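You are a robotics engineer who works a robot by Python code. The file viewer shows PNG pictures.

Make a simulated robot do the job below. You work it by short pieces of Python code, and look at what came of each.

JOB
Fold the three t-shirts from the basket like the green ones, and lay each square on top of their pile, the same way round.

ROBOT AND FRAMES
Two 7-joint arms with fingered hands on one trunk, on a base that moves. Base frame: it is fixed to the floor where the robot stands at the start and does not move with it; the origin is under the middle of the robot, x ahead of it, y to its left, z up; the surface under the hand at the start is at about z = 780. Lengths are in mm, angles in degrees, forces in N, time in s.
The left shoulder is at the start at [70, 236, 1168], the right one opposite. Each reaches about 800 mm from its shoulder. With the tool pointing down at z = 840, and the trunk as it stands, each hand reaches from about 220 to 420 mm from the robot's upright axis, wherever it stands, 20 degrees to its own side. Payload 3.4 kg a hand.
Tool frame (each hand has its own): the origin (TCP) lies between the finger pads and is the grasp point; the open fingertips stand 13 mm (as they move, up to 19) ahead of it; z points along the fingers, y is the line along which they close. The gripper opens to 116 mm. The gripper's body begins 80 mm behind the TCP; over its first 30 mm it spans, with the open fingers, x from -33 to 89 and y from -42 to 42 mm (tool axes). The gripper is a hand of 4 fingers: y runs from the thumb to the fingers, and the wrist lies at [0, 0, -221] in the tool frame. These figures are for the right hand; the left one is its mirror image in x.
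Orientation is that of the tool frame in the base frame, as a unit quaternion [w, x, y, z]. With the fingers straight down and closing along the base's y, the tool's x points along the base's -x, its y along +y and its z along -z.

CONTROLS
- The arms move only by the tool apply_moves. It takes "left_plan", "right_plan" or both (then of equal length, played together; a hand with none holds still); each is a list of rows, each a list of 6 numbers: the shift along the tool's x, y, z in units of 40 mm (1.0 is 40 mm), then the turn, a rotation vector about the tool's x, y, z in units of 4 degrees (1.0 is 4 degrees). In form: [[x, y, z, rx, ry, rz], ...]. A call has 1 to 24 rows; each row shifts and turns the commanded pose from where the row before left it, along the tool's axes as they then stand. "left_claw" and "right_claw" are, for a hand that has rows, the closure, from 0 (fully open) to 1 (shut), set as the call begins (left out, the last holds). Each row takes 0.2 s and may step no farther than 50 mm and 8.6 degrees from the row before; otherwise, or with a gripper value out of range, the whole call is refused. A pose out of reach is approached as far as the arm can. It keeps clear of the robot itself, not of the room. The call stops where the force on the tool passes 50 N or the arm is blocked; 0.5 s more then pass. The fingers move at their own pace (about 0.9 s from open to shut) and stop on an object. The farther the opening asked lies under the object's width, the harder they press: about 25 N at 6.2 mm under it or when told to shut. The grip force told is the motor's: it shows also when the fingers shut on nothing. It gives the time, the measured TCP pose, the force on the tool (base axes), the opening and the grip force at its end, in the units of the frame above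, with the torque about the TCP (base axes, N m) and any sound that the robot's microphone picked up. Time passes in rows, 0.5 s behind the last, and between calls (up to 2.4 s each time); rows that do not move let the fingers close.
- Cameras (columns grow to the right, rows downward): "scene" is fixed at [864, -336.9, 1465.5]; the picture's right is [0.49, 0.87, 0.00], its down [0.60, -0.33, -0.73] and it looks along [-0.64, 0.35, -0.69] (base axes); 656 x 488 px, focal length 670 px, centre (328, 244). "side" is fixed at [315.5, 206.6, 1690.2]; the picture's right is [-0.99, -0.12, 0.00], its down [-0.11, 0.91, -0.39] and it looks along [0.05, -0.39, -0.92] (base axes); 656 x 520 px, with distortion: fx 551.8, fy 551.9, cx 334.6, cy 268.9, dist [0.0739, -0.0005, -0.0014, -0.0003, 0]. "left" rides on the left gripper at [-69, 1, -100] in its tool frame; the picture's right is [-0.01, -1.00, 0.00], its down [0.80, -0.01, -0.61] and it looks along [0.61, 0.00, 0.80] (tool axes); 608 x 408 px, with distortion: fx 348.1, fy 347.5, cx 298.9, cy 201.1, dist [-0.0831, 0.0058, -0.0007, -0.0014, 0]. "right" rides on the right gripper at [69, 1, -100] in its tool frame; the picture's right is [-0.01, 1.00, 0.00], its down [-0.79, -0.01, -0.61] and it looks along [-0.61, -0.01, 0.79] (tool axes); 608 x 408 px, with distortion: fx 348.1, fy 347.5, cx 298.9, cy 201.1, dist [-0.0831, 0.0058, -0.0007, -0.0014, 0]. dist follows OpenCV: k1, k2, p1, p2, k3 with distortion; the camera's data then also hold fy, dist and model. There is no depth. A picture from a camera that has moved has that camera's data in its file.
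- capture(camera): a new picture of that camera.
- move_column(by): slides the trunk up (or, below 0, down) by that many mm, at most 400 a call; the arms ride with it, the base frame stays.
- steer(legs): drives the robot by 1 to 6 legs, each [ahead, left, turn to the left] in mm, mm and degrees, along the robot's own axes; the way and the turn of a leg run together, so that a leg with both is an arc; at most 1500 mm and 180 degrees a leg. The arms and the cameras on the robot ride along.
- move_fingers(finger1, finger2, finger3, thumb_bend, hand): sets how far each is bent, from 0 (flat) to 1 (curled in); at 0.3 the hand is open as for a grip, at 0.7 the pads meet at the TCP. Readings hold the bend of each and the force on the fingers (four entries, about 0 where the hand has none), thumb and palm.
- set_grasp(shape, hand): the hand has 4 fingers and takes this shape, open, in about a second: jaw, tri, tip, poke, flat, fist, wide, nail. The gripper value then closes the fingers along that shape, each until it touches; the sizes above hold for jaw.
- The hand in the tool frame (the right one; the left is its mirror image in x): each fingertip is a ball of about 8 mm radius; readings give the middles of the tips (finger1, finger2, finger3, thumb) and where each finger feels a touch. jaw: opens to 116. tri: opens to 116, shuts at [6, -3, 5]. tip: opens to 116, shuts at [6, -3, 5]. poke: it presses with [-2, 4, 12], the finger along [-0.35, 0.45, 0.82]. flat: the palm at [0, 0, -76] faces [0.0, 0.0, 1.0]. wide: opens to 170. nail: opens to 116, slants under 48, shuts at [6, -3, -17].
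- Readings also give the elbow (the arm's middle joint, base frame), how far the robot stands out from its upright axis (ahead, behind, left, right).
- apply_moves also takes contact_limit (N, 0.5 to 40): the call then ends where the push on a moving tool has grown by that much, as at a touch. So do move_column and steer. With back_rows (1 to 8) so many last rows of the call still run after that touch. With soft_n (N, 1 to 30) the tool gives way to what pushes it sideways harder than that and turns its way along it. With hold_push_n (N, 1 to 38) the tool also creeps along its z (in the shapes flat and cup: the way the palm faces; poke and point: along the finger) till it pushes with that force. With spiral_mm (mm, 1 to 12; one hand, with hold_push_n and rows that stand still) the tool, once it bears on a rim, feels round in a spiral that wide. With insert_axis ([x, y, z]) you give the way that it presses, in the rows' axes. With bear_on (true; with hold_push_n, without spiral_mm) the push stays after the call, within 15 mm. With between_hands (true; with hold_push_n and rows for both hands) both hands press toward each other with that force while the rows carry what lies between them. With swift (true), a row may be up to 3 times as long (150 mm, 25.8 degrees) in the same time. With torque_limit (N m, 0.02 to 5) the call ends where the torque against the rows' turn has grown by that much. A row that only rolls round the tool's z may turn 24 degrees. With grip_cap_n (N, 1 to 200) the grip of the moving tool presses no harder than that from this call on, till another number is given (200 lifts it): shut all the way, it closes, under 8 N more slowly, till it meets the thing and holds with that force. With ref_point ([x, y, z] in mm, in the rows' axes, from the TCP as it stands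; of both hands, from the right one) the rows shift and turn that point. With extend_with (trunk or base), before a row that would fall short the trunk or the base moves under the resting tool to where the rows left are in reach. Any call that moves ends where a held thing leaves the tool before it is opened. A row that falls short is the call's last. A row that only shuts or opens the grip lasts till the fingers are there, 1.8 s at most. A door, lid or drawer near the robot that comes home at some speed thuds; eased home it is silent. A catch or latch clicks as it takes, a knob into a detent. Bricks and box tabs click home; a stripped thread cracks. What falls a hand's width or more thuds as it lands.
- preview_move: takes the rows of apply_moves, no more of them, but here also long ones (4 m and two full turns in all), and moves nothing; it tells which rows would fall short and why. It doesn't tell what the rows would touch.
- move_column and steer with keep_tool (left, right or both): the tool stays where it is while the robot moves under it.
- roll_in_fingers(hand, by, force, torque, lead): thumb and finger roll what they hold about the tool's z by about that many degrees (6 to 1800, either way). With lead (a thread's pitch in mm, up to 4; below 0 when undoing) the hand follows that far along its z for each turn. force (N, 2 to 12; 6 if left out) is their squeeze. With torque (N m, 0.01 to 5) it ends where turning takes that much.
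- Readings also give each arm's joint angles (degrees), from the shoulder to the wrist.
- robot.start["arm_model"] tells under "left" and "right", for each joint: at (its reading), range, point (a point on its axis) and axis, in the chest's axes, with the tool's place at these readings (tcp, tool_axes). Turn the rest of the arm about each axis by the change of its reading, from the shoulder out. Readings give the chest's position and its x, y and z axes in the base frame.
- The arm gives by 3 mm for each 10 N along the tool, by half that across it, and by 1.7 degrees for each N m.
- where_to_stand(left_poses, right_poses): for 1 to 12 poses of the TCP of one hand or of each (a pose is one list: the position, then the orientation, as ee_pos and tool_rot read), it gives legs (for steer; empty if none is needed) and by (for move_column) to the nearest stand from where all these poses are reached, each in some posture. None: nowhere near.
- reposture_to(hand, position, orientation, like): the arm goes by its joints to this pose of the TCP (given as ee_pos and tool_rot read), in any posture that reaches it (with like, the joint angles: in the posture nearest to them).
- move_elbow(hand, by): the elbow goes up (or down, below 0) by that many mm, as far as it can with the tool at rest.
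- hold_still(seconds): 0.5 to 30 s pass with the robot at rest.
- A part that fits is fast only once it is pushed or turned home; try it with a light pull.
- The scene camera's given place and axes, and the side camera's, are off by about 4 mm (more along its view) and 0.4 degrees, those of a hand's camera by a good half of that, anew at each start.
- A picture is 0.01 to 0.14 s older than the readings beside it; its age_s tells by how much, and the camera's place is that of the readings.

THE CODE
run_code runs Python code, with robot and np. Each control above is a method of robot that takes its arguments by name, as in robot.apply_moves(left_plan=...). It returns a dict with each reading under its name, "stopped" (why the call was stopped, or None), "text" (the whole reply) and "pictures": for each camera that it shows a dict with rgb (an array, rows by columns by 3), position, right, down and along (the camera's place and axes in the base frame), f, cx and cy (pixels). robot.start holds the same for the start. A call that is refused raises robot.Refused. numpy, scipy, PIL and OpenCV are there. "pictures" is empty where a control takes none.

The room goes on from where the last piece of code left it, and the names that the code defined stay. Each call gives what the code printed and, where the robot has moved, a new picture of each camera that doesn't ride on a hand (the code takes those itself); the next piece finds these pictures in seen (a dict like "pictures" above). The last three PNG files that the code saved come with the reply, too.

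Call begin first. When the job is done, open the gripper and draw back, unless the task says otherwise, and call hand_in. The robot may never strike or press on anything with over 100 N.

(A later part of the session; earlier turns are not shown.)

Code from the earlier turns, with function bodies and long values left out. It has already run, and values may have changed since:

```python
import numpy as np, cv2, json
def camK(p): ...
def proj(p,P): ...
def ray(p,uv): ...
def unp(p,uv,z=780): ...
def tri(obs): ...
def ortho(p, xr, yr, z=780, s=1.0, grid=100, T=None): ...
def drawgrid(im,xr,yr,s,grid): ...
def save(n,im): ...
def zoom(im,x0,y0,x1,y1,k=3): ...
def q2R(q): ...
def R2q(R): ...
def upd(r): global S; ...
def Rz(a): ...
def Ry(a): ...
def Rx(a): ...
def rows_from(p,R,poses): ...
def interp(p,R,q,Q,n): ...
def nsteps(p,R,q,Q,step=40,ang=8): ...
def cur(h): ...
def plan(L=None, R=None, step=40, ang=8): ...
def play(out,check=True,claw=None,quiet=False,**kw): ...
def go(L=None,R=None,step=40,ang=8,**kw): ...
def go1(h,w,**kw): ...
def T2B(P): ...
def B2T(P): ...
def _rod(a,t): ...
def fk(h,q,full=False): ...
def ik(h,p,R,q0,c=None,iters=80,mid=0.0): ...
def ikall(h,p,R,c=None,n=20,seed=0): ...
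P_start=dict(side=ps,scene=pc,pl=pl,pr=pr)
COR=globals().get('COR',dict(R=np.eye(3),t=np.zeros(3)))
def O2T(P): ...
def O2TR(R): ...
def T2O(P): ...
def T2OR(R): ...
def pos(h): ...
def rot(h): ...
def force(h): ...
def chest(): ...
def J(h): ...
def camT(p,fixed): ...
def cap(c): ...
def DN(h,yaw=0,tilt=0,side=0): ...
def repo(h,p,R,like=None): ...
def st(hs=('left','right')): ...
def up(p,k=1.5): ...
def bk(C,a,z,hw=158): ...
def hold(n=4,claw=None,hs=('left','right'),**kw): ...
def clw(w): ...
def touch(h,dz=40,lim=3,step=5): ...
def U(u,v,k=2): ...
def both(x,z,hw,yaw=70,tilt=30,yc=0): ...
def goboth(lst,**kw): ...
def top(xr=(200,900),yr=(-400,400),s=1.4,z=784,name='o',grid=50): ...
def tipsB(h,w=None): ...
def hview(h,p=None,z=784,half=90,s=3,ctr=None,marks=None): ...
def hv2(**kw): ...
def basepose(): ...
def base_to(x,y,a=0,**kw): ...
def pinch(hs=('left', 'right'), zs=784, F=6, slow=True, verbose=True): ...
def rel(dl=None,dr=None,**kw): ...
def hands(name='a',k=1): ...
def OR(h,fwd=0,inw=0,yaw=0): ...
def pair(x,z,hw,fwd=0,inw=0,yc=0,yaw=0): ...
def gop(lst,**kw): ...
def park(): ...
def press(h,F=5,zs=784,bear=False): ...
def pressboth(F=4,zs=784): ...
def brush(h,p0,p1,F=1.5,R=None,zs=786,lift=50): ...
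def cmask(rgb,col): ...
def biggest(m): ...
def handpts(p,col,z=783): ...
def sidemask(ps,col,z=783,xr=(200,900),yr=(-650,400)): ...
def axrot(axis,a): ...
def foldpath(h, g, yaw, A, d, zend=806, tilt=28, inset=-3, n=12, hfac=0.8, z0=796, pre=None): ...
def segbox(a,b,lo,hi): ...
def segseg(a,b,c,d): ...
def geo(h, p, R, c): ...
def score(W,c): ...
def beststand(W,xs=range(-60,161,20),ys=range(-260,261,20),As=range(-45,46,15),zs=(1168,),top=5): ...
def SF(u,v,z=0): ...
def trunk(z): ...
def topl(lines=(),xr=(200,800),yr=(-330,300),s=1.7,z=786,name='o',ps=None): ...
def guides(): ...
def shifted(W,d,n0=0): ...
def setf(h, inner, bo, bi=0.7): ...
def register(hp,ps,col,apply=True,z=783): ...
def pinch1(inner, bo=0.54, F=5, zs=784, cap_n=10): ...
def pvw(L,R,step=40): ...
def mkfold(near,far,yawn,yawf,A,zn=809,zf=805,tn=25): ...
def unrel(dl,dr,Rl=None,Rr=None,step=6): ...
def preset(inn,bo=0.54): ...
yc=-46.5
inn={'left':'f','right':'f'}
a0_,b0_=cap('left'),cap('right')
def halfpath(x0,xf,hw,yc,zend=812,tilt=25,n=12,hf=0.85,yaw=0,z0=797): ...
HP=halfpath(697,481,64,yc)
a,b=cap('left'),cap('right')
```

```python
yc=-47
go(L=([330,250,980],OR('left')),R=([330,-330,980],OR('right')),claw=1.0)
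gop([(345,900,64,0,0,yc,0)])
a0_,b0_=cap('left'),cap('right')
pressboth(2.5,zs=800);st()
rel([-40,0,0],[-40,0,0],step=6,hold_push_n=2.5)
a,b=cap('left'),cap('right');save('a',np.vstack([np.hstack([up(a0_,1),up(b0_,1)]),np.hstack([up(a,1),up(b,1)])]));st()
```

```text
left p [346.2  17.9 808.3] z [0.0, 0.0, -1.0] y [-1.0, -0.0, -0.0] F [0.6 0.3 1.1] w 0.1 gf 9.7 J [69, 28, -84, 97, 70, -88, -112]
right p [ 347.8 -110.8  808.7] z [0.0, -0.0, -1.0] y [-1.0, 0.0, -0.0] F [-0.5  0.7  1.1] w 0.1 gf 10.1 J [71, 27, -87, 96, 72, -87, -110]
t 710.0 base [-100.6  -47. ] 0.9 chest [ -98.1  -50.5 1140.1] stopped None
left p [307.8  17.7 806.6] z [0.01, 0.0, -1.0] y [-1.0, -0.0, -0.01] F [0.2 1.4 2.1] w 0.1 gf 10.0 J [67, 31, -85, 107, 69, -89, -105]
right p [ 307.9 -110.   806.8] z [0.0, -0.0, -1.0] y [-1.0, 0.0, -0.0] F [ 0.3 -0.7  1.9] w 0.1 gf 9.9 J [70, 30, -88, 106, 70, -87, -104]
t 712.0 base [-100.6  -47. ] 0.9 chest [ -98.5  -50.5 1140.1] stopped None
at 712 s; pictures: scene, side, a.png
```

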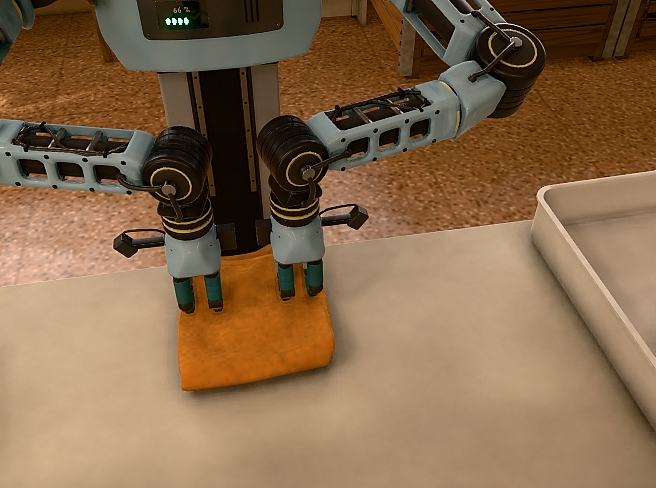

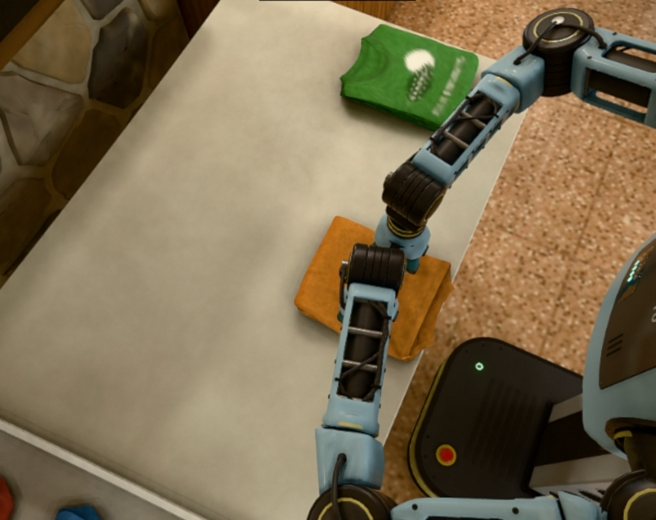

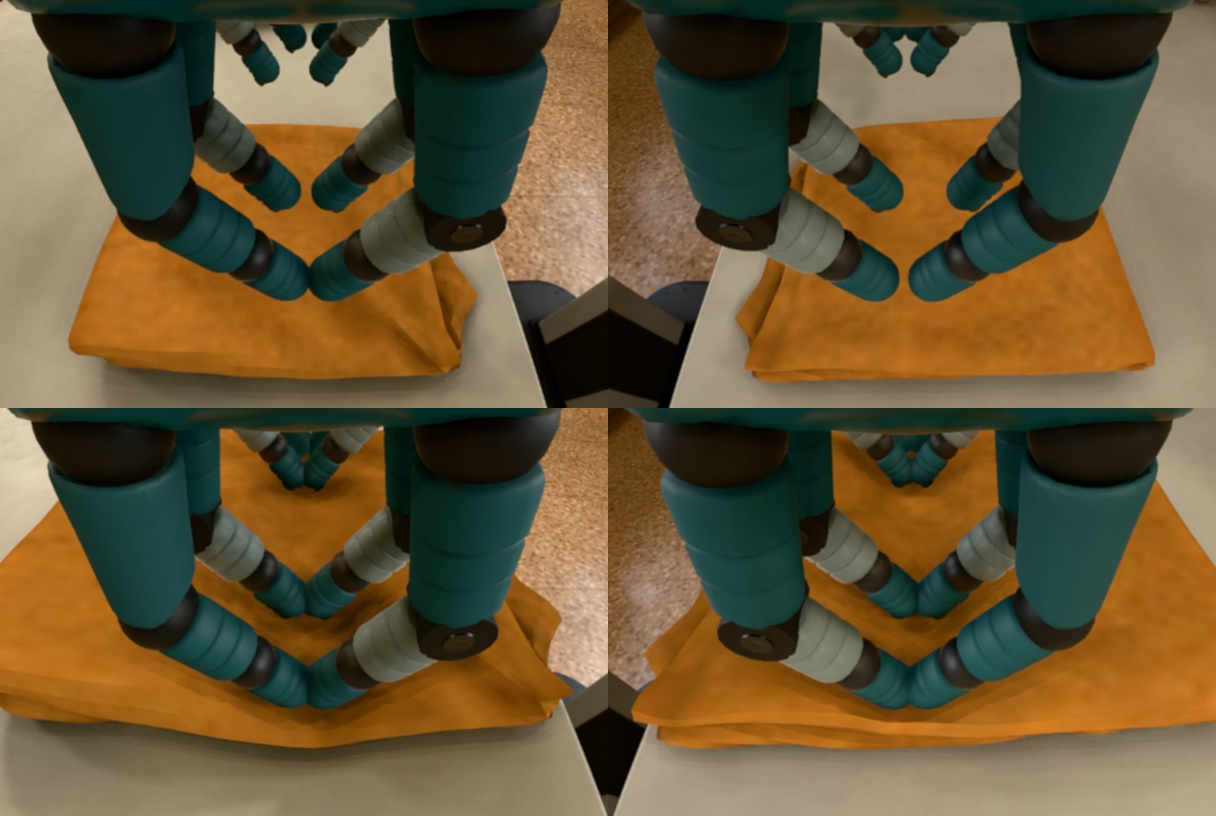

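```python
rel([-53,0,0],[-53,0,0],step=6,hold_push_n=2)
rel([0,0,70],[0,0,70],step=15)
gop([(300,950,200,15,0,yc,0)],claw=0)
base_to(-400,yc)
ps=topl(guides(),xr=(50,500),yr=(-250,150),s=2.4,z=790)
trunk(1060)
gop([(20,860,120,60,5,yc,0),(90,800,70,75,5,yc,0)],step=25)
hands();st()
```

```text
PREVIEW: ['left hand would fall short: row 3, 4, 5, 6 (row 3: joint 4 at its end (1 is at the shoulder); short by 12.0 mm and 7.0 degrees; another posture of the arm reaches the last pose; with extend_with the robot looks for a place from which the rows are in reach)', 'right hand would fall short: row 3, 4, 5, 6 (row 3: joint 4 at its end (1 is at the shoulder); short by 13.0 mm and 7.0 degrees; another posture of the arm reaches the last pose; with extend_with the robot looks for a place from which the rows are in reach)']
Traceback (most recent call last):
  File "code85", line 8, in <module>
    gop([(20,860,120,60,5,yc,0),(90,800,70,75,5,yc,0)],step=25)
    ~~~^^^^^^^^^^^^^^^^^^^^^^^^^^^^^^^^^^^^^^^^^^^^^^^^^^^^^^^^
  File "code37", line 9, in gop
    return go(L=[w[0] for w in W],R=[w[1] for w in W],**kw)
RuntimeError: would fall short
at 721 s; pictures: scene, side, o.png
```

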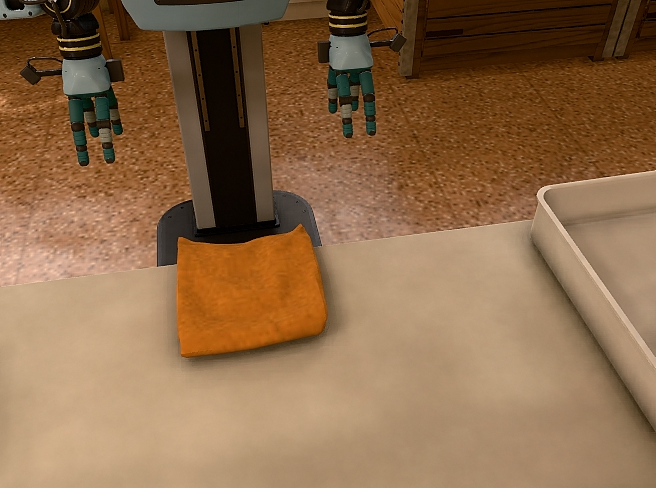

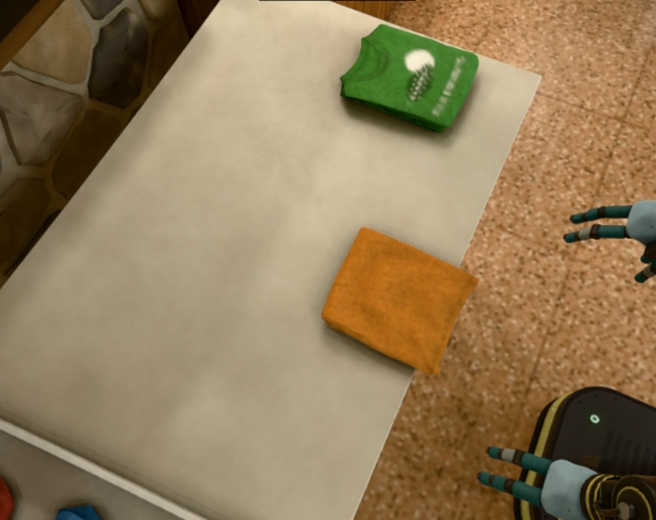

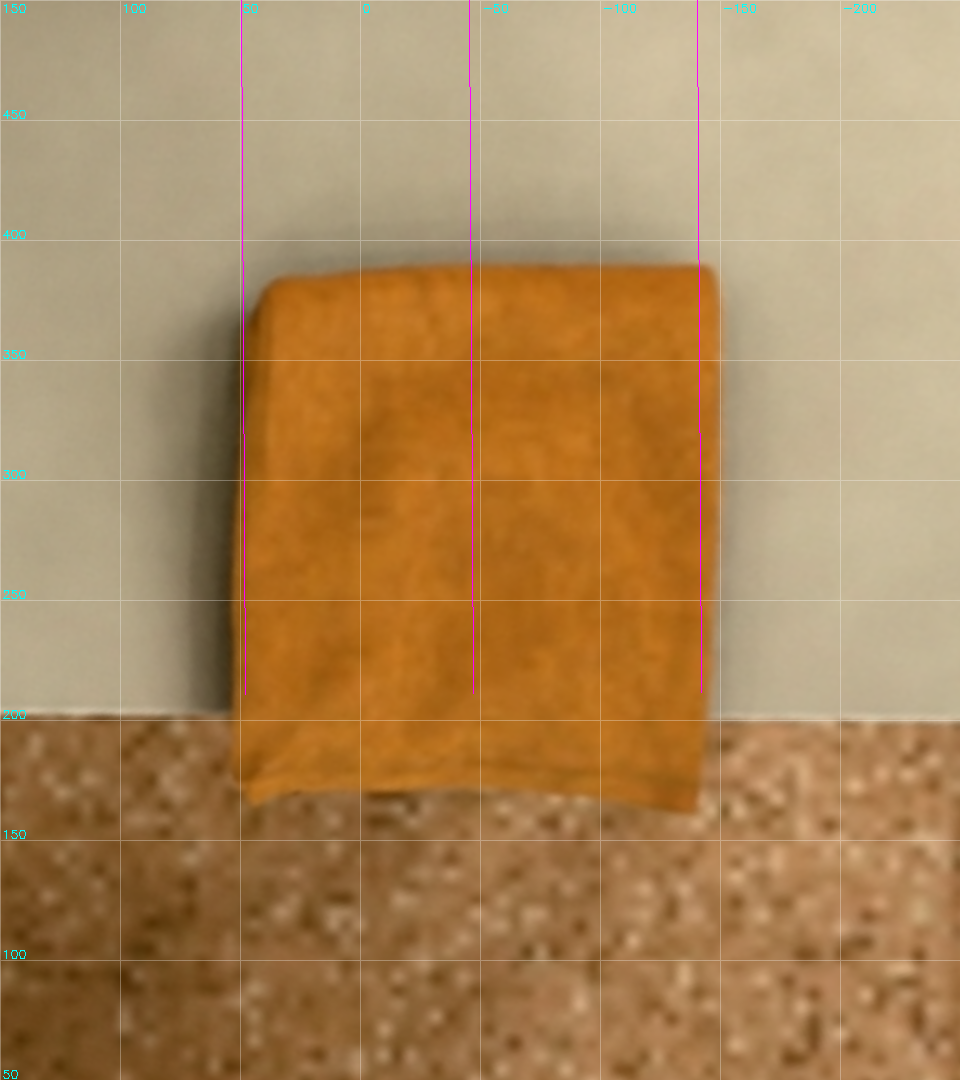

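```python
trunk(1130)
gop([(90,900,170,25,0,yc,0),(110,850,110,55,3,yc,0),(110,790,70,75,3,yc,0)],step=25)
hands();st()
```

```text
left p [110.7  21.7 791.2] z [0.97, -0.05, -0.25] y [-0.25, -0.0, -0.97] F [ 0.4  0.2 -0.2] w 115.3 gf 0.0 J [46, 34, -97, 107, -35, -76, -75]
right p [ 111.9 -117.9  791.4] z [0.97, 0.05, -0.26] y [-0.26, 0.0, -0.97] F [ 0.1 -0.2  0.3] w 115.5 gf 0.1 J [50, 32, -102, 106, -32, -78, -73]
t 725.3 base [-403.9  -52.7] 1.0 chest [-399.6  -52.1 1127.2] stopped None
at 725 s; pictures: scene, side, a.png
```

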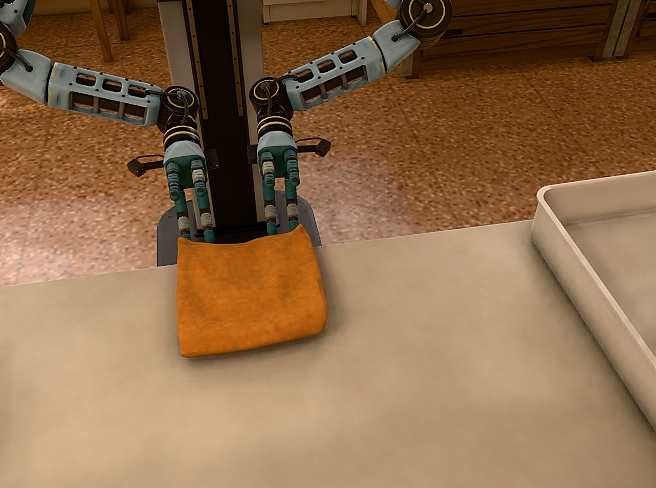

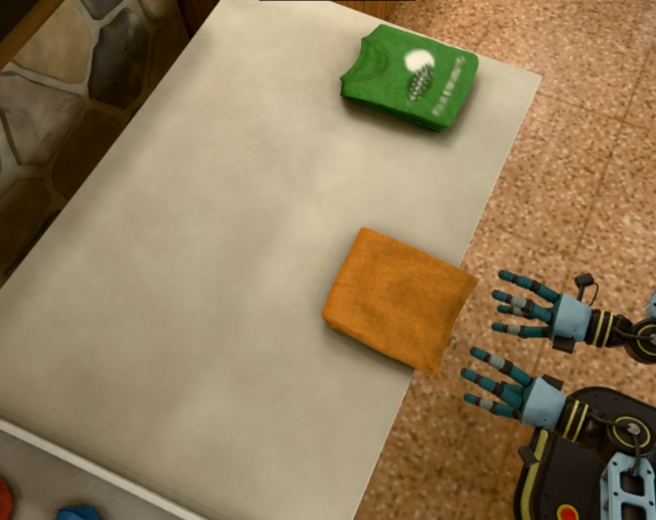

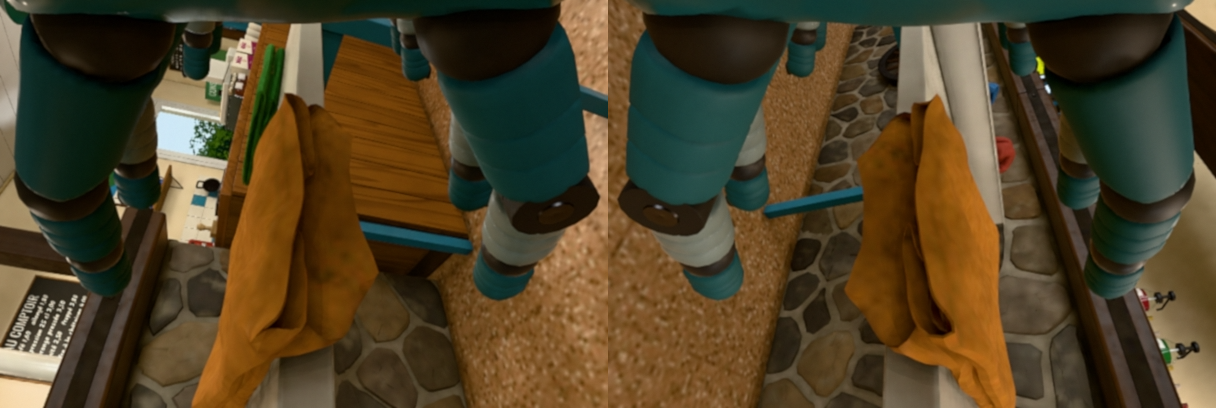

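```python
a,b=cap('left'),cap('right')
def U1(u,v): return (607-u,407-v)
print('R collar tip',tri([(a,U1(350,137)),(b,U1(846-608,287))]))
print('L collar tip',tri([(a,U1(378,272)),(b,U1(860-608,152))]))
print('R hem corner',tri([(a,U1(287,94)),(b,U1(948-608,333))]))
save('a',np.hstack([np.rot90(up(a,1.5),-1)[150:750],np.rot90(up(b,1.5),1)[150:750]]))
# table edge in the hand views
for p in (a,b): print(proj(p,np.array([[200,-200,780],[200,100,780.]])))
```

```text
R collar tip (array([ 166.9, -109.4,  743.5]), [2.4, 2.4])
L collar tip (array([170.6,   1.6, 736.2]), [0.1, 0.1])
R hem corner (array([ 163.1, -139.5,  794.5]), [1.7, 1.7])
[[308.5 310.9]
 [327.5 -84.4]]
[[271.6 -98.4]
 [290.4 309.5]]
at 725 s; pictures: a.png
```

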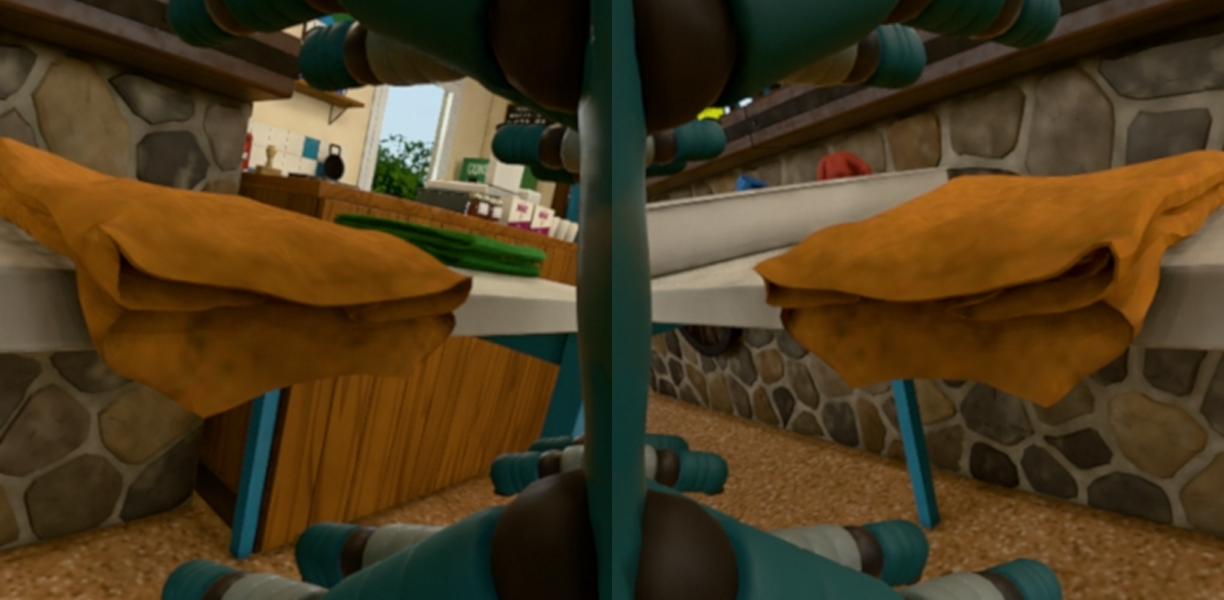

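```python
yc=-48
hold(2,0,grip_cap_n=12)
gop([(120,783,66,90,2,yc,0)],step=15)
gop([(177,783,64,90,1,yc,0)],step=10,contact_limit=5)
a0_,b0_=cap('left'),cap('right')
hold(3,clw(70));hold(3,clw(40))
a1,b1=cap('left'),cap('right')
hold(4,1.0,grip_cap_n=12)
a,b=cap('left'),cap('right')
def upr(a,b,k=1): return np.hstack([np.rot90(up(a,k),-1)[int(130*k):int(480*k)],np.rot90(up(b,k),1)[int(130*k):int(480*k)]])
save('a',np.vstack([upr(a0_,b0_),upr(a1,b1),upr(a,b)]));st()
```

```text
left p [176.8  16.2 782.9] z [1.0, -0.02, 0.0] y [0.0, -0.0, -1.0] F [-0.3  0.1  0.7] w 13.4 gf 12.2 J [45, 22, -98, 80, -50, -73, -61]
right p [ 172.7 -112.   783.4] z [1.0, 0.02, -0.0] y [-0.0, 0.0, -1.0] F [-0.9  0.1  0.4] w 0.0 gf 12.1 J [48, 21, -102, 81, -48, -76, -60]
t 735.1 base [-403.9  -52.7] 1.0 chest [-399.6  -51.1 1129.8] stopped None
at 735 s; pictures: scene, side, a.png
```

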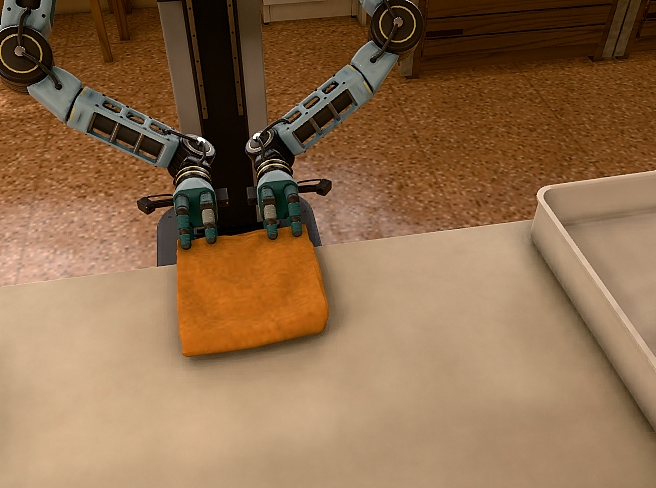

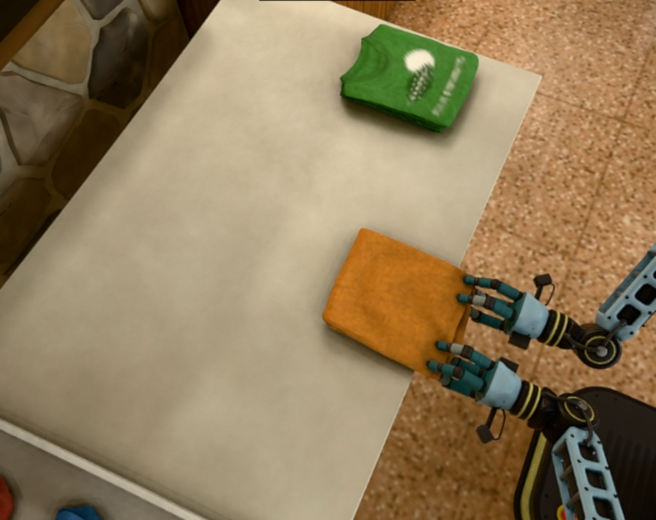

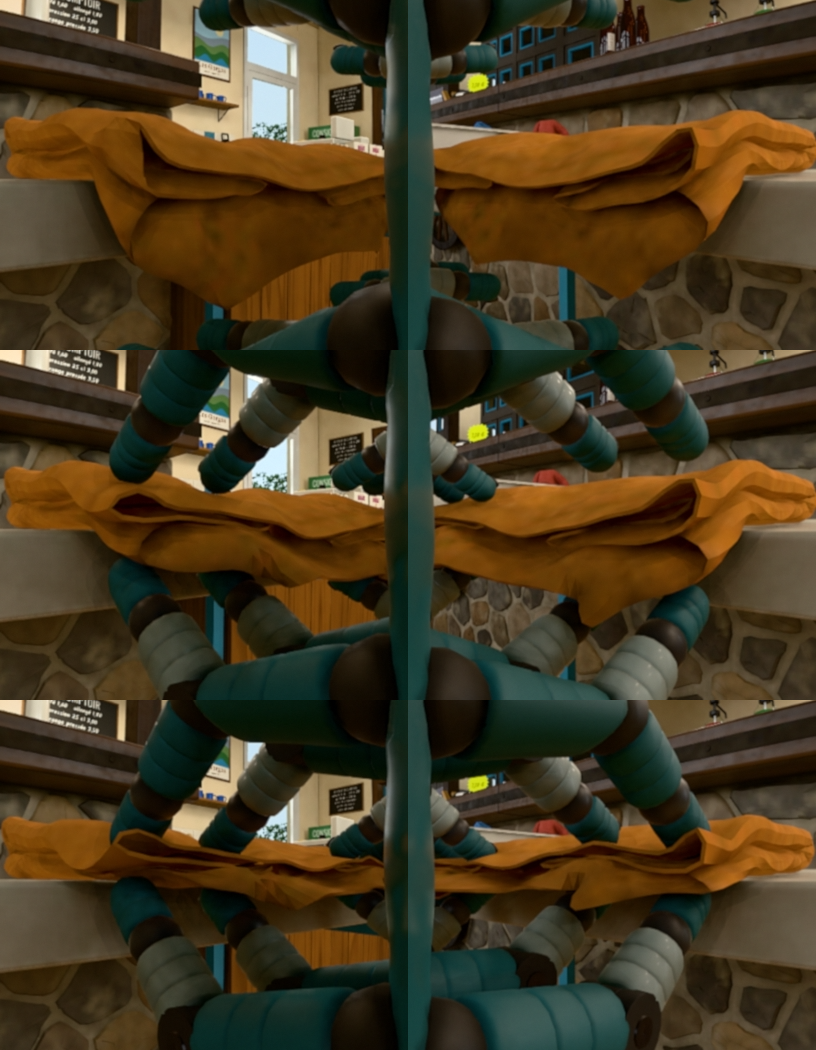

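```python
def fakecam(h,p,R):
    c=dict(cap(h));p0,R0=cur(h);M=R@R0.T
    c['position']=np.array(p)+M@(c['position']-p0)
    for k in ('right','down','along'):c[k]=M@c[k]
    return c
fl=fakecam('left',[110.7,21.7,791.2],OR('left',75,3));fr=fakecam('right',[111.9,-117.9,791.4],OR('right',75,3))
print('far right foot',unp(fl,U1(472,240),0),unp(fl,U1(472,253),0),'far left foot',unp(fr,U1(766-608,207),0),unp(fr,U1(768-608,218),0))
for uv in ((600,90),(600,118),(390,22),(390,45)):
    c,v=ray(fl,U1(*uv));print(uv,[(c+v[0]*(y-c[1])/v[0,1]).round() for y in (-560,-600)])
def arcp(th,r=205,x0=380,z0=783,hw=64): 
    a=np.radians(th);return (x0-r*np.cos(a),z0+r*np.sin(a),hw,90-th,0,yc,0)
gop([arcp(8),arcp(16),arcp(24)],step=10)
a,b=cap('left'),cap('right');save('a',upr(a,b,1.5));st()
```

```text
far right foot [ 837.1 -602.9   -0. ] [ 857.1 -560.7    0. ] far left foot [847.1 665.8   0. ] [876.  633.6   0. ]
(600, 90) [array([ 214., -560.,  112.]), array([ 226., -600.,   69.])]
(600, 118) [array([ 272., -560.,   48.]), array([ 287., -600.,    1.])]
(390, 22) [array([ 223., -560.,  613.]), array([ 236., -600.,  601.])]
(390, 45) [array([ 263., -560.,  595.]), array([ 278., -600.,  582.])]
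left p [194.7  17.  863.9] z [0.91, 0.0, -0.41] y [-0.41, -0.0, -0.91] F [-0.7 -0.2 -0.1] w 12.8 gf 11.9 J [58, 30, -86, 103, -6, -73, -92]
right p [ 194.8 -111.4  863.6] z [0.92, -0.0, -0.4] y [-0.4, -0.0, -0.92] F [-0.1 -0.4 -1.1] w 0.0 gf 12.3 J [61, 29, -89, 102, -6, -74, -89]
t 738.7 base [-403.9  -52.7] 1.0 chest [-398.5  -51.2 1129.6] stopped None
at 739 s; pictures: scene, side, a.png
```

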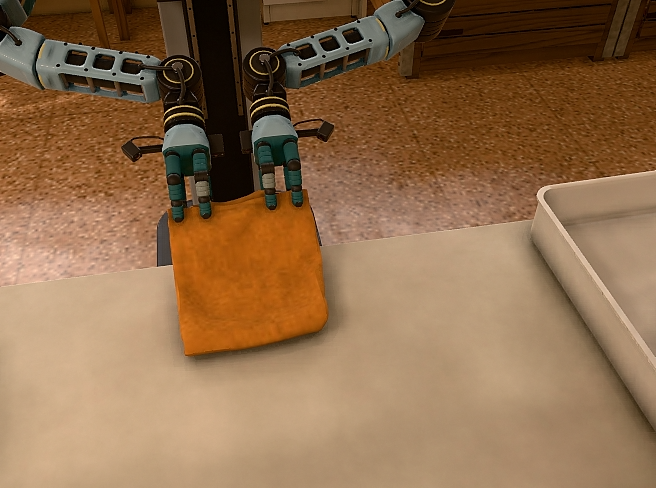

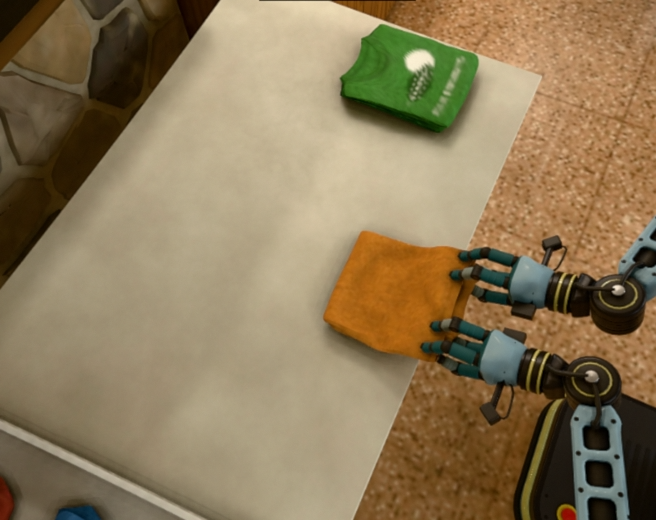

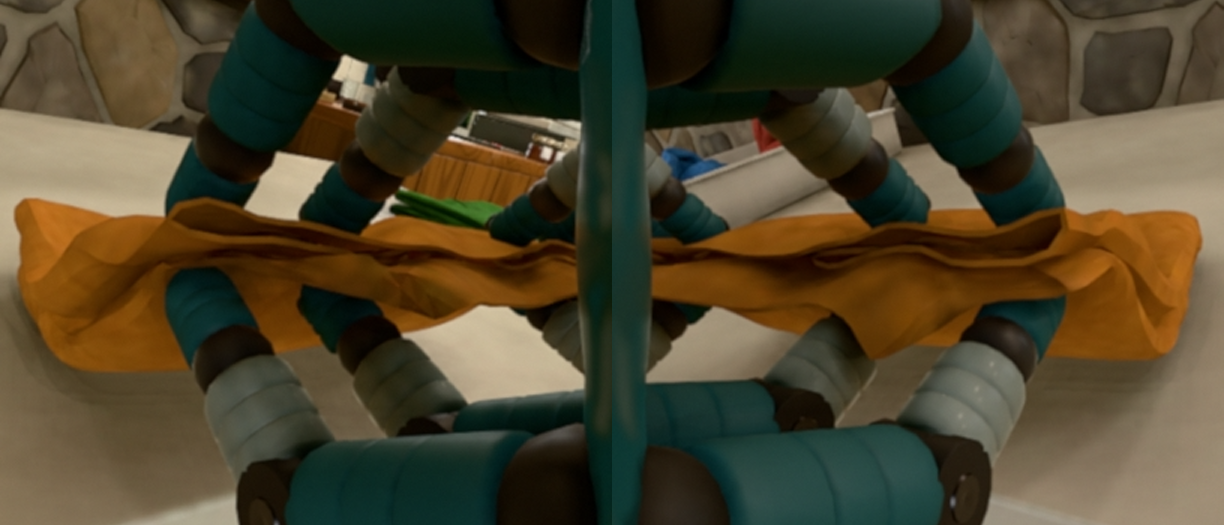

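```python
gop([arcp(35),arcp(45)],step=15)
base_to(-200,yc,keep_tool='both')
gop([arcp(60),arcp(75),arcp(88),(378,1075,64,5,0,yc,0)],step=15)
hold(5)
a,b=cap('left'),cap('right');save('a',np.hstack([up(a,1),up(b,1)]));st()
```

```text
left p [ 377.5   18.4 1073.7] z [0.09, 0.0, -1.0] y [-1.0, 0.0, -0.09] F [-0.7 -0.2 -0.3] w 11.7 gf 12.3 J [97, 6, -66, 53, 76, -111, -136]
right p [ 378.1 -111.2 1075.6] z [0.09, -0.0, -1.0] y [-1.0, -0.0, -0.09] F [ 0.4  0.2 -0.4] w 0.0 gf 12.5 J [98, 8, -68, 53, 79, -110, -136]
t 751.0 base [-205.4  -47.8] 1.0 chest [-197.8  -45.8 1129.4] stopped None
at 751 s; pictures: scene, side, a.png
```

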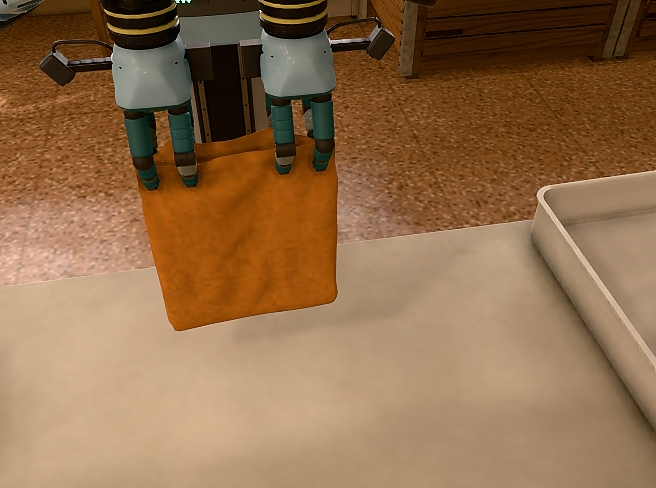

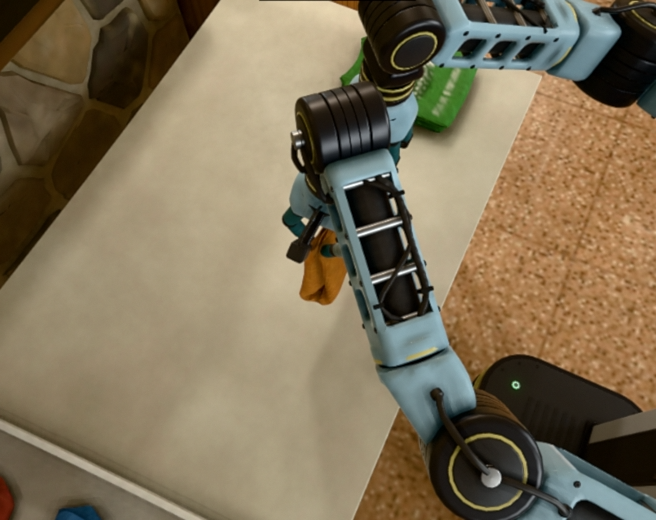

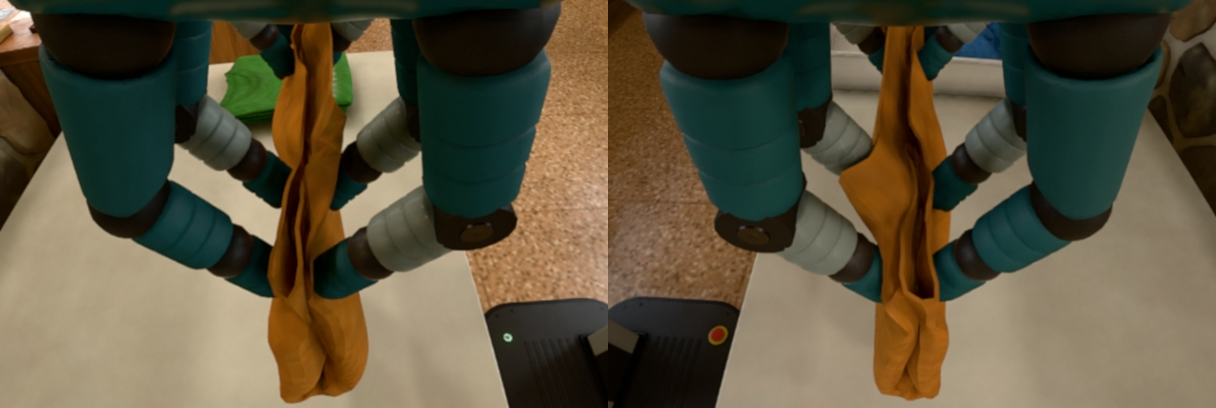

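```python
ps=cap('side');pc=cap('scene')
X,e=tri([(ps,(516,384)),(a,U1(508,337))]);print('LED',X,e)
zb=X[2]
save('o',ortho(ps,(-400,250),(-400,300),z=zb,s=1.3,grid=50))
print(unp(pc,(157,245),zb),unp(pc,(320,232),zb), basepose())
```

```text
LED [ -69.7 -168.7  235.3] [1.1, 1.1]
[-435.2 -251.8  235.3] [-402.3  184.3  235.3] (np.float64(-205.37948915770022), np.float64(-47.84478591431325), np.float64(0.09260833011420833))
at 751 s; pictures: o.png
```

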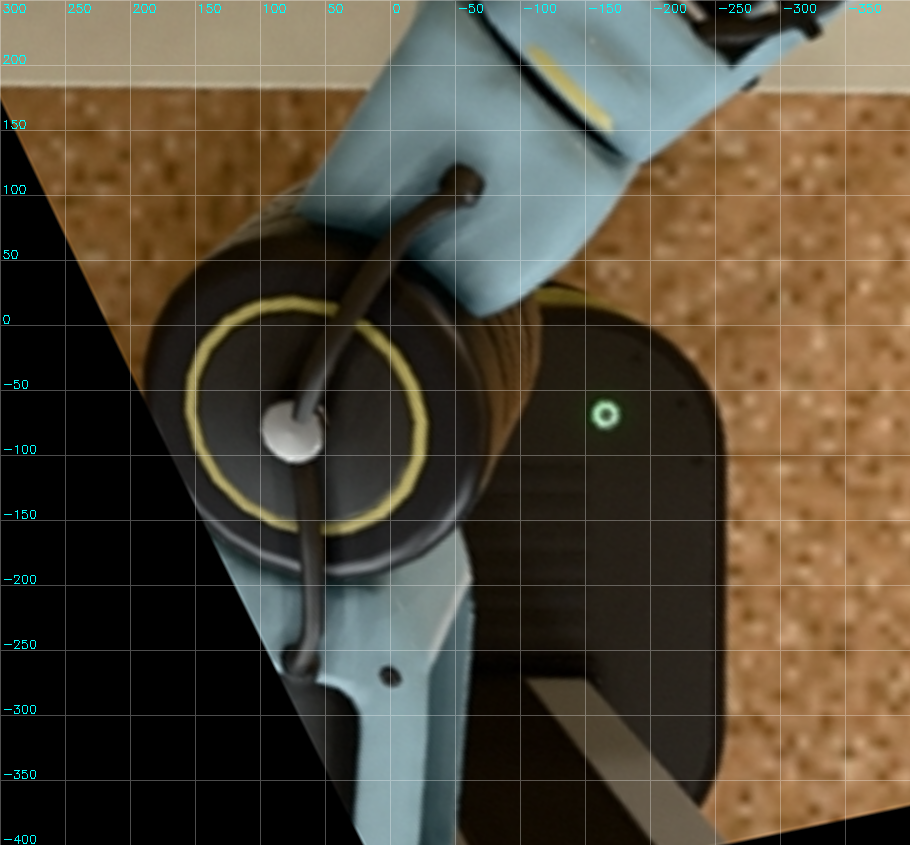

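```python
LED=np.array([135.7,-120.9,235.3])
def ledcheck(ps=None,apply=False):
    ps=cap('side') if ps is None else ps
    bx,by,ba=basepose();P=np.array([bx,by,0])+Rz(ba)@LED
    uv=proj(ps,P);u0,v0=int(uv[0]),int(uv[1])
    w=ps['rgb'][v0-12:v0+13,u0-12:u0+13].astype(float)
    m=(w[...,1]>120)&(w[...,1]>w[...,0]+8)&(w[...,1]>w[...,2])
    if m.sum()<8 or m.sum()>80: print('LED not seen',m.sum());return None
    vv,uu=np.nonzero(m);Q=unp(ps,(uu.mean()+u0-12,vv.mean()+v0-12),LED[2])
    d=Q-P;print('LED offset',d,m.sum())
    if apply:COR['t']=COR['t']+[d[0],d[1],0]
    return d
print(ledcheck())
trunk(1168)
base_to(-150,-292)
gop([(340,1095,64,5,0,-420,0),(315,1085,64,3,0,-488,1.5)],step=15)
hold(5)
ledcheck();st()
a,b=hands()
```

```text
LED offset [ 1.1  3.3 -0. ] 45
[ 1.1  3.3 -0. ]
LED offset [-7.9 -3.1 -0. ] 38
left p [ 313.9 -424.2 1082.5] z [0.05, 0.0, -1.0] y [-1.0, -0.02, -0.05] F [-0.3 -0.1 -0.1] w 11.7 gf 11.9 J [102, -16, -78, 52, 91, -103, -109]
right p [ 315.1 -553.3 1085.2] z [0.05, -0.0, -1.0] y [-1.0, -0.03, -0.05] F [ 0.7 -0.4 -0.3] w 0.0 gf 11.9 J [101, 58, -78, 104, 99, -107, -134]
t 760.4 base [-142.8 -287.4] 0.8 chest [-143.6 -292.4 1167. ] stopped None
at 760 s; pictures: scene, side, a.png
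```

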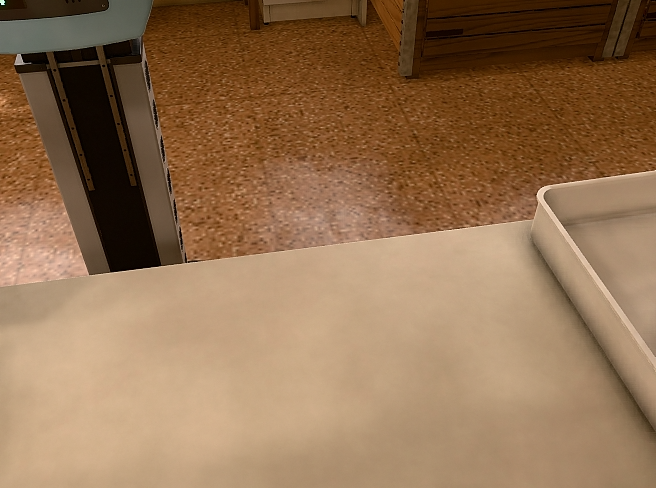

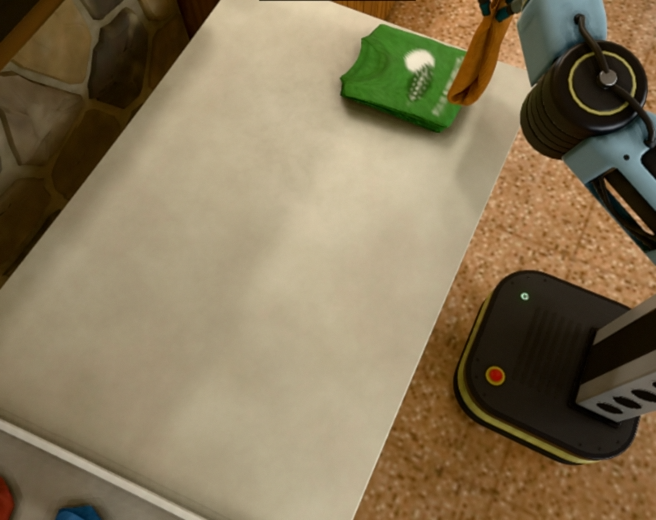

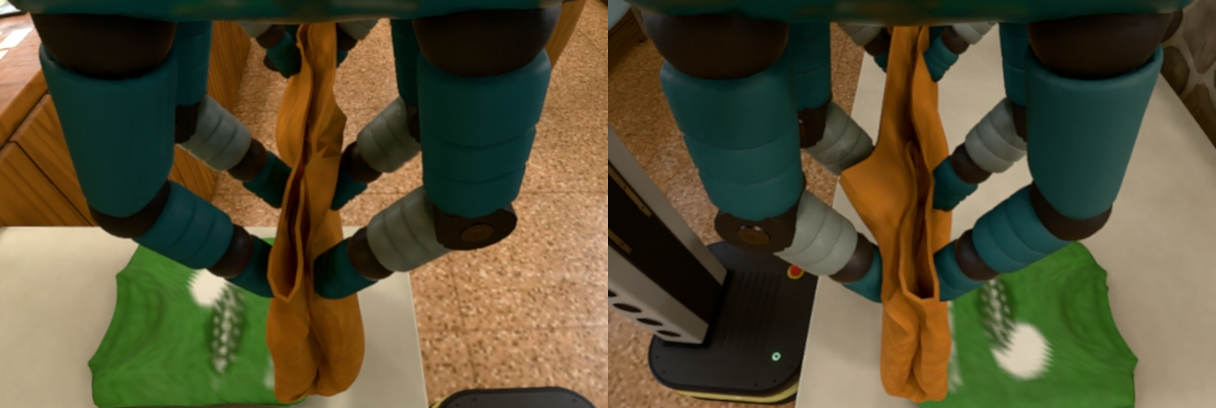

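```python
print('tipL',tri([(a,U1(89,362)),(b,U1(1106-608,266))]))
print('tipR',tri([(a,U1(115,272)),(b,U1(1137-608,361))]))
print('circle',tri([(a,U1(207,288)),(b,U1(1022-608,351))]))
print('packet left bottom',tri([(a,U1(318,398)),(cap('side'),(462,104))]))
pr0=camT(P_start['pr'],True)
save('o',np.hstack([ortho(q,(290,590),(-620,-350),z=818,s=1.8,grid=50) for q in (a,b,pr0)]))
```

```text
tipL (array([ 555.7, -427.1,  825.9]), [0.5, 0.5])
tipR (array([ 566.9, -535.5,  816.1]), [2.5, 2.5])
circle (array([ 446.5, -521.9,  806.6]), [4.5, 4.5])
packet left bottom (array([ 312.3, -396.6,  889.1]), [2.8, 2.8])
at 760 s; pictures: o.png
```

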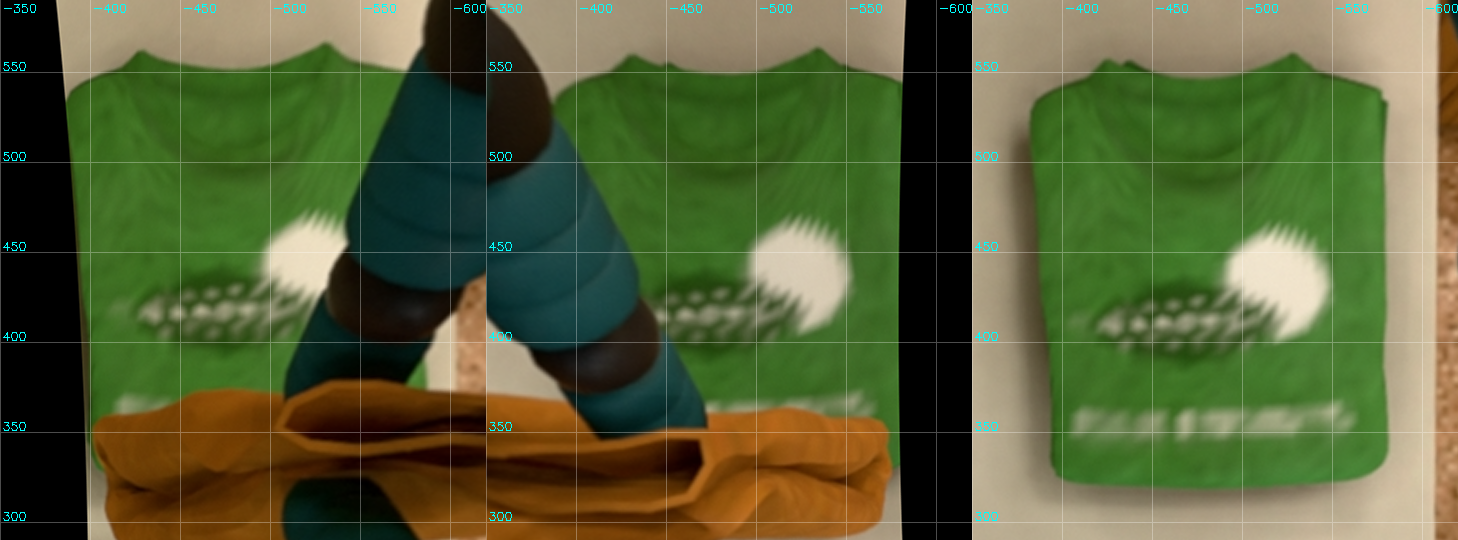

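```python
COR['t']=COR['t']+[-6,3,0]
def laypath(ztop,x0=318,L=211,xend=521,zend=None,fend=-38,ycf=lambda x:-488+(x-325)*0.03,yaw=1.5,hw=64):
    zend=ztop+20 if zend is None else zend
    out=[]
    for th in (90,82,74,66,58,50,42,34,26,18,10,0):
        a=np.radians(th);k=1-0.2*np.sin(2*a)
        x=x0+(xend-x0)*k*np.cos(a);z=zend+(ztop+L+3-zend)*k*np.sin(a)
        out.append((x,z,hw,fend*min(1,(90-th)/75),0,ycf(x),yaw))
    return out
LP=laypath(818)
base_to(-20,-292,keep_tool='both')
gop([(318,1060,64,0,0,-488,1.5)]+LP[:1],step=10);hold(4)
a0_,b0_=cap('left'),cap('right');ps0=cap('side')
gop(LP[1:5],step=8)
a,b=cap('left'),cap('right');save('a',np.vstack([np.hstack([up(a0_,1),up(b0_,1)]),np.hstack([up(a,1),up(b,1)])]));st()
ps=cap('side');save('b',np.hstack([zoom(q['rgb'],330,0,530,150,3) for q in (ps0,ps)]))
```

```text
left p [ 404.6 -422.   972.7] z [-0.27, -0.01, -0.96] y [-0.96, -0.02, 0.27] F [-0.4 -0.1  0.2] w 11.9 gf 11.8 J [89, -17, -83, 47, 99, -101, -114]
right p [ 409.1 -549.8  973.1] z [-0.28, -0.01, -0.96] y [-0.96, -0.03, 0.28] F [ 0.3  0.2 -0.3] w 0.0 gf 12.0 J [89, 55, -85, 99, 101, -106, -136]
t 771.0 base [ -27.8 -292.8] 1.1 chest [ -21.9 -295.7 1165.7] stopped None
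at 771 s; pictures: scene, side, a.png, b.png
```

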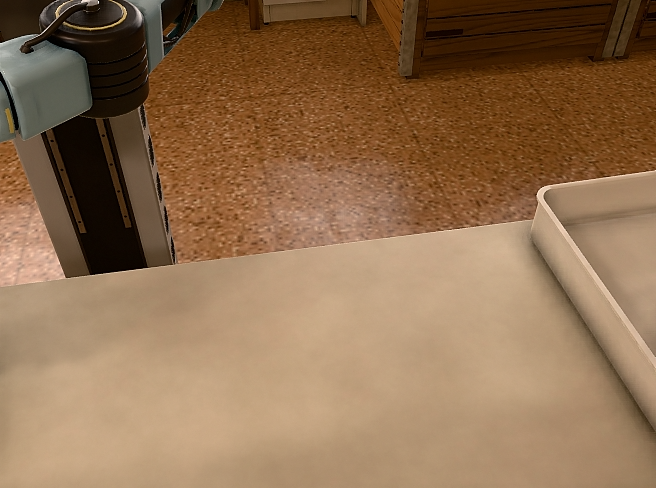

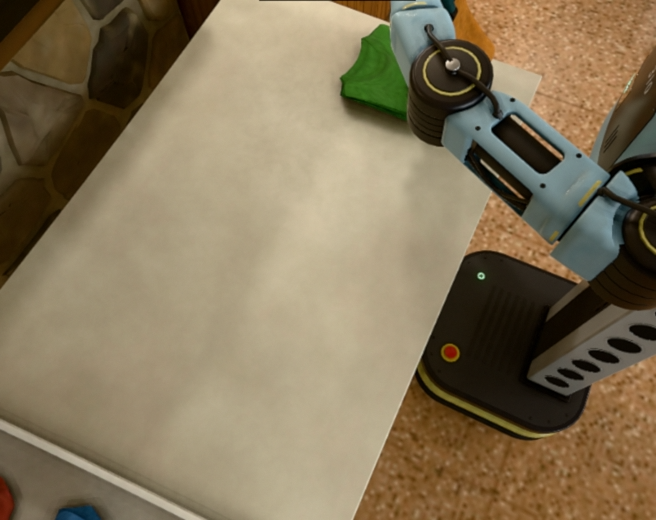

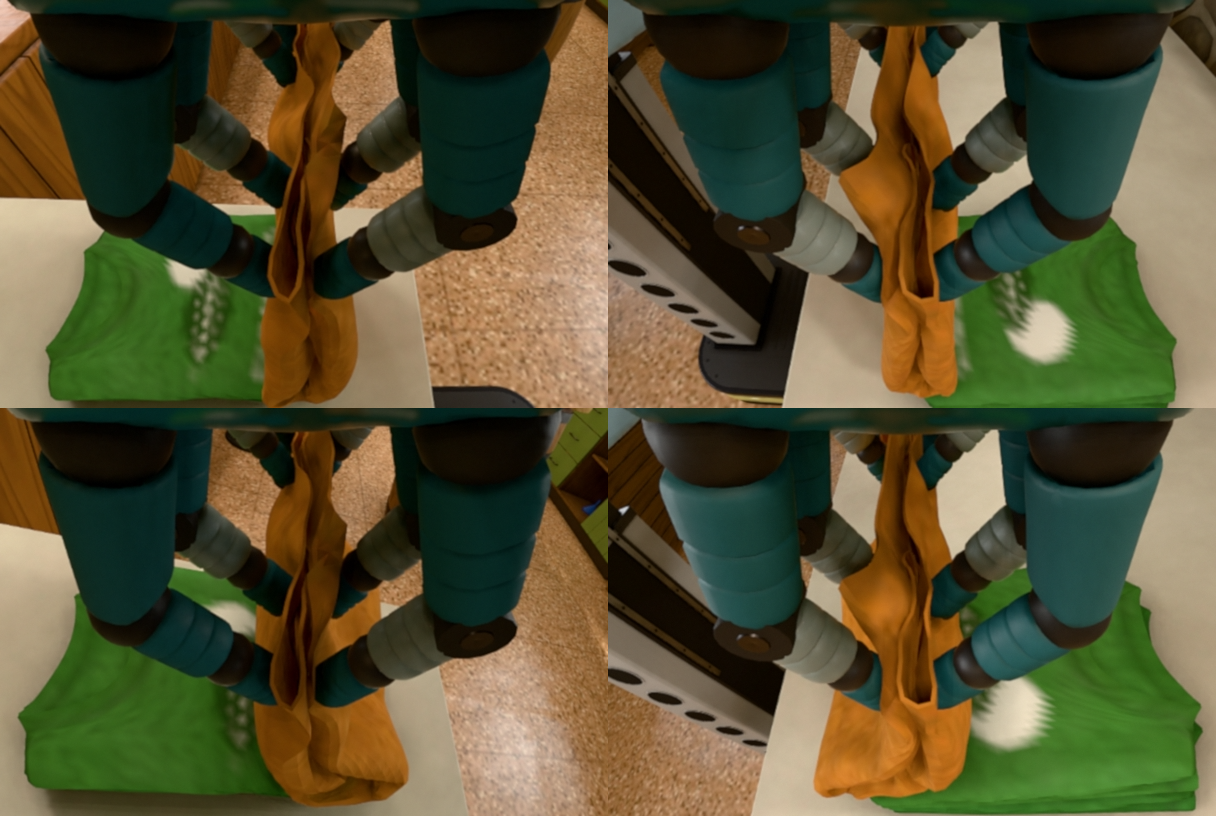

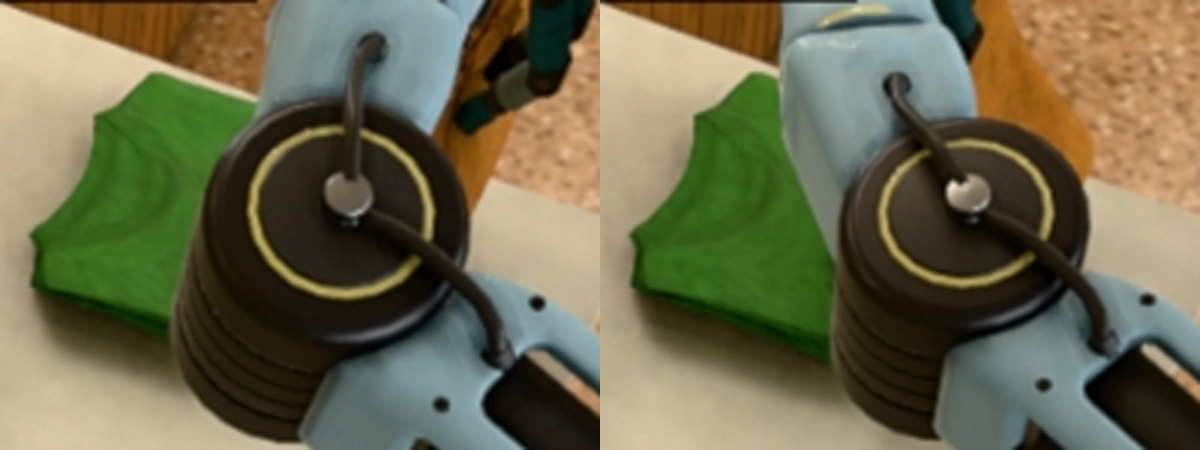

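```python
base_to(160,-292,keep_tool='both')
trunk_kt=lambda z: upd(robot.move_column(by=float(z-chest()[0][2]),keep_tool='both'))
trunk_kt(1130)
W=[pair(*q) for q in LP[5:]]
pvw([w[0] for w in W],[w[1] for w in W])
gop(LP[5:9],step=8)
a,b=hands();st()
```

```text
ok 7
left p [ 469.  -417.8  908.2] z [-0.53, -0.01, -0.85] y [-0.85, -0.02, 0.53] F [0.4 0.4 0.3] w 11.9 gf 11.8 J [78, -9, -82, 70, 107, -100, -97]
right p [ 472.4 -547.9  909.7] z [-0.54, -0.02, -0.84] y [-0.84, -0.02, 0.54] F [0.3 0.4 0.7] w 0.0 gf 12.3 J [78, 64, -83, 116, 110, -109, -126]
t 780.0 base [ 162.5 -289.9] 1.4 chest [ 164.4 -295.3 1132.3] stopped None
at 780 s; pictures: scene, side, a.png
```

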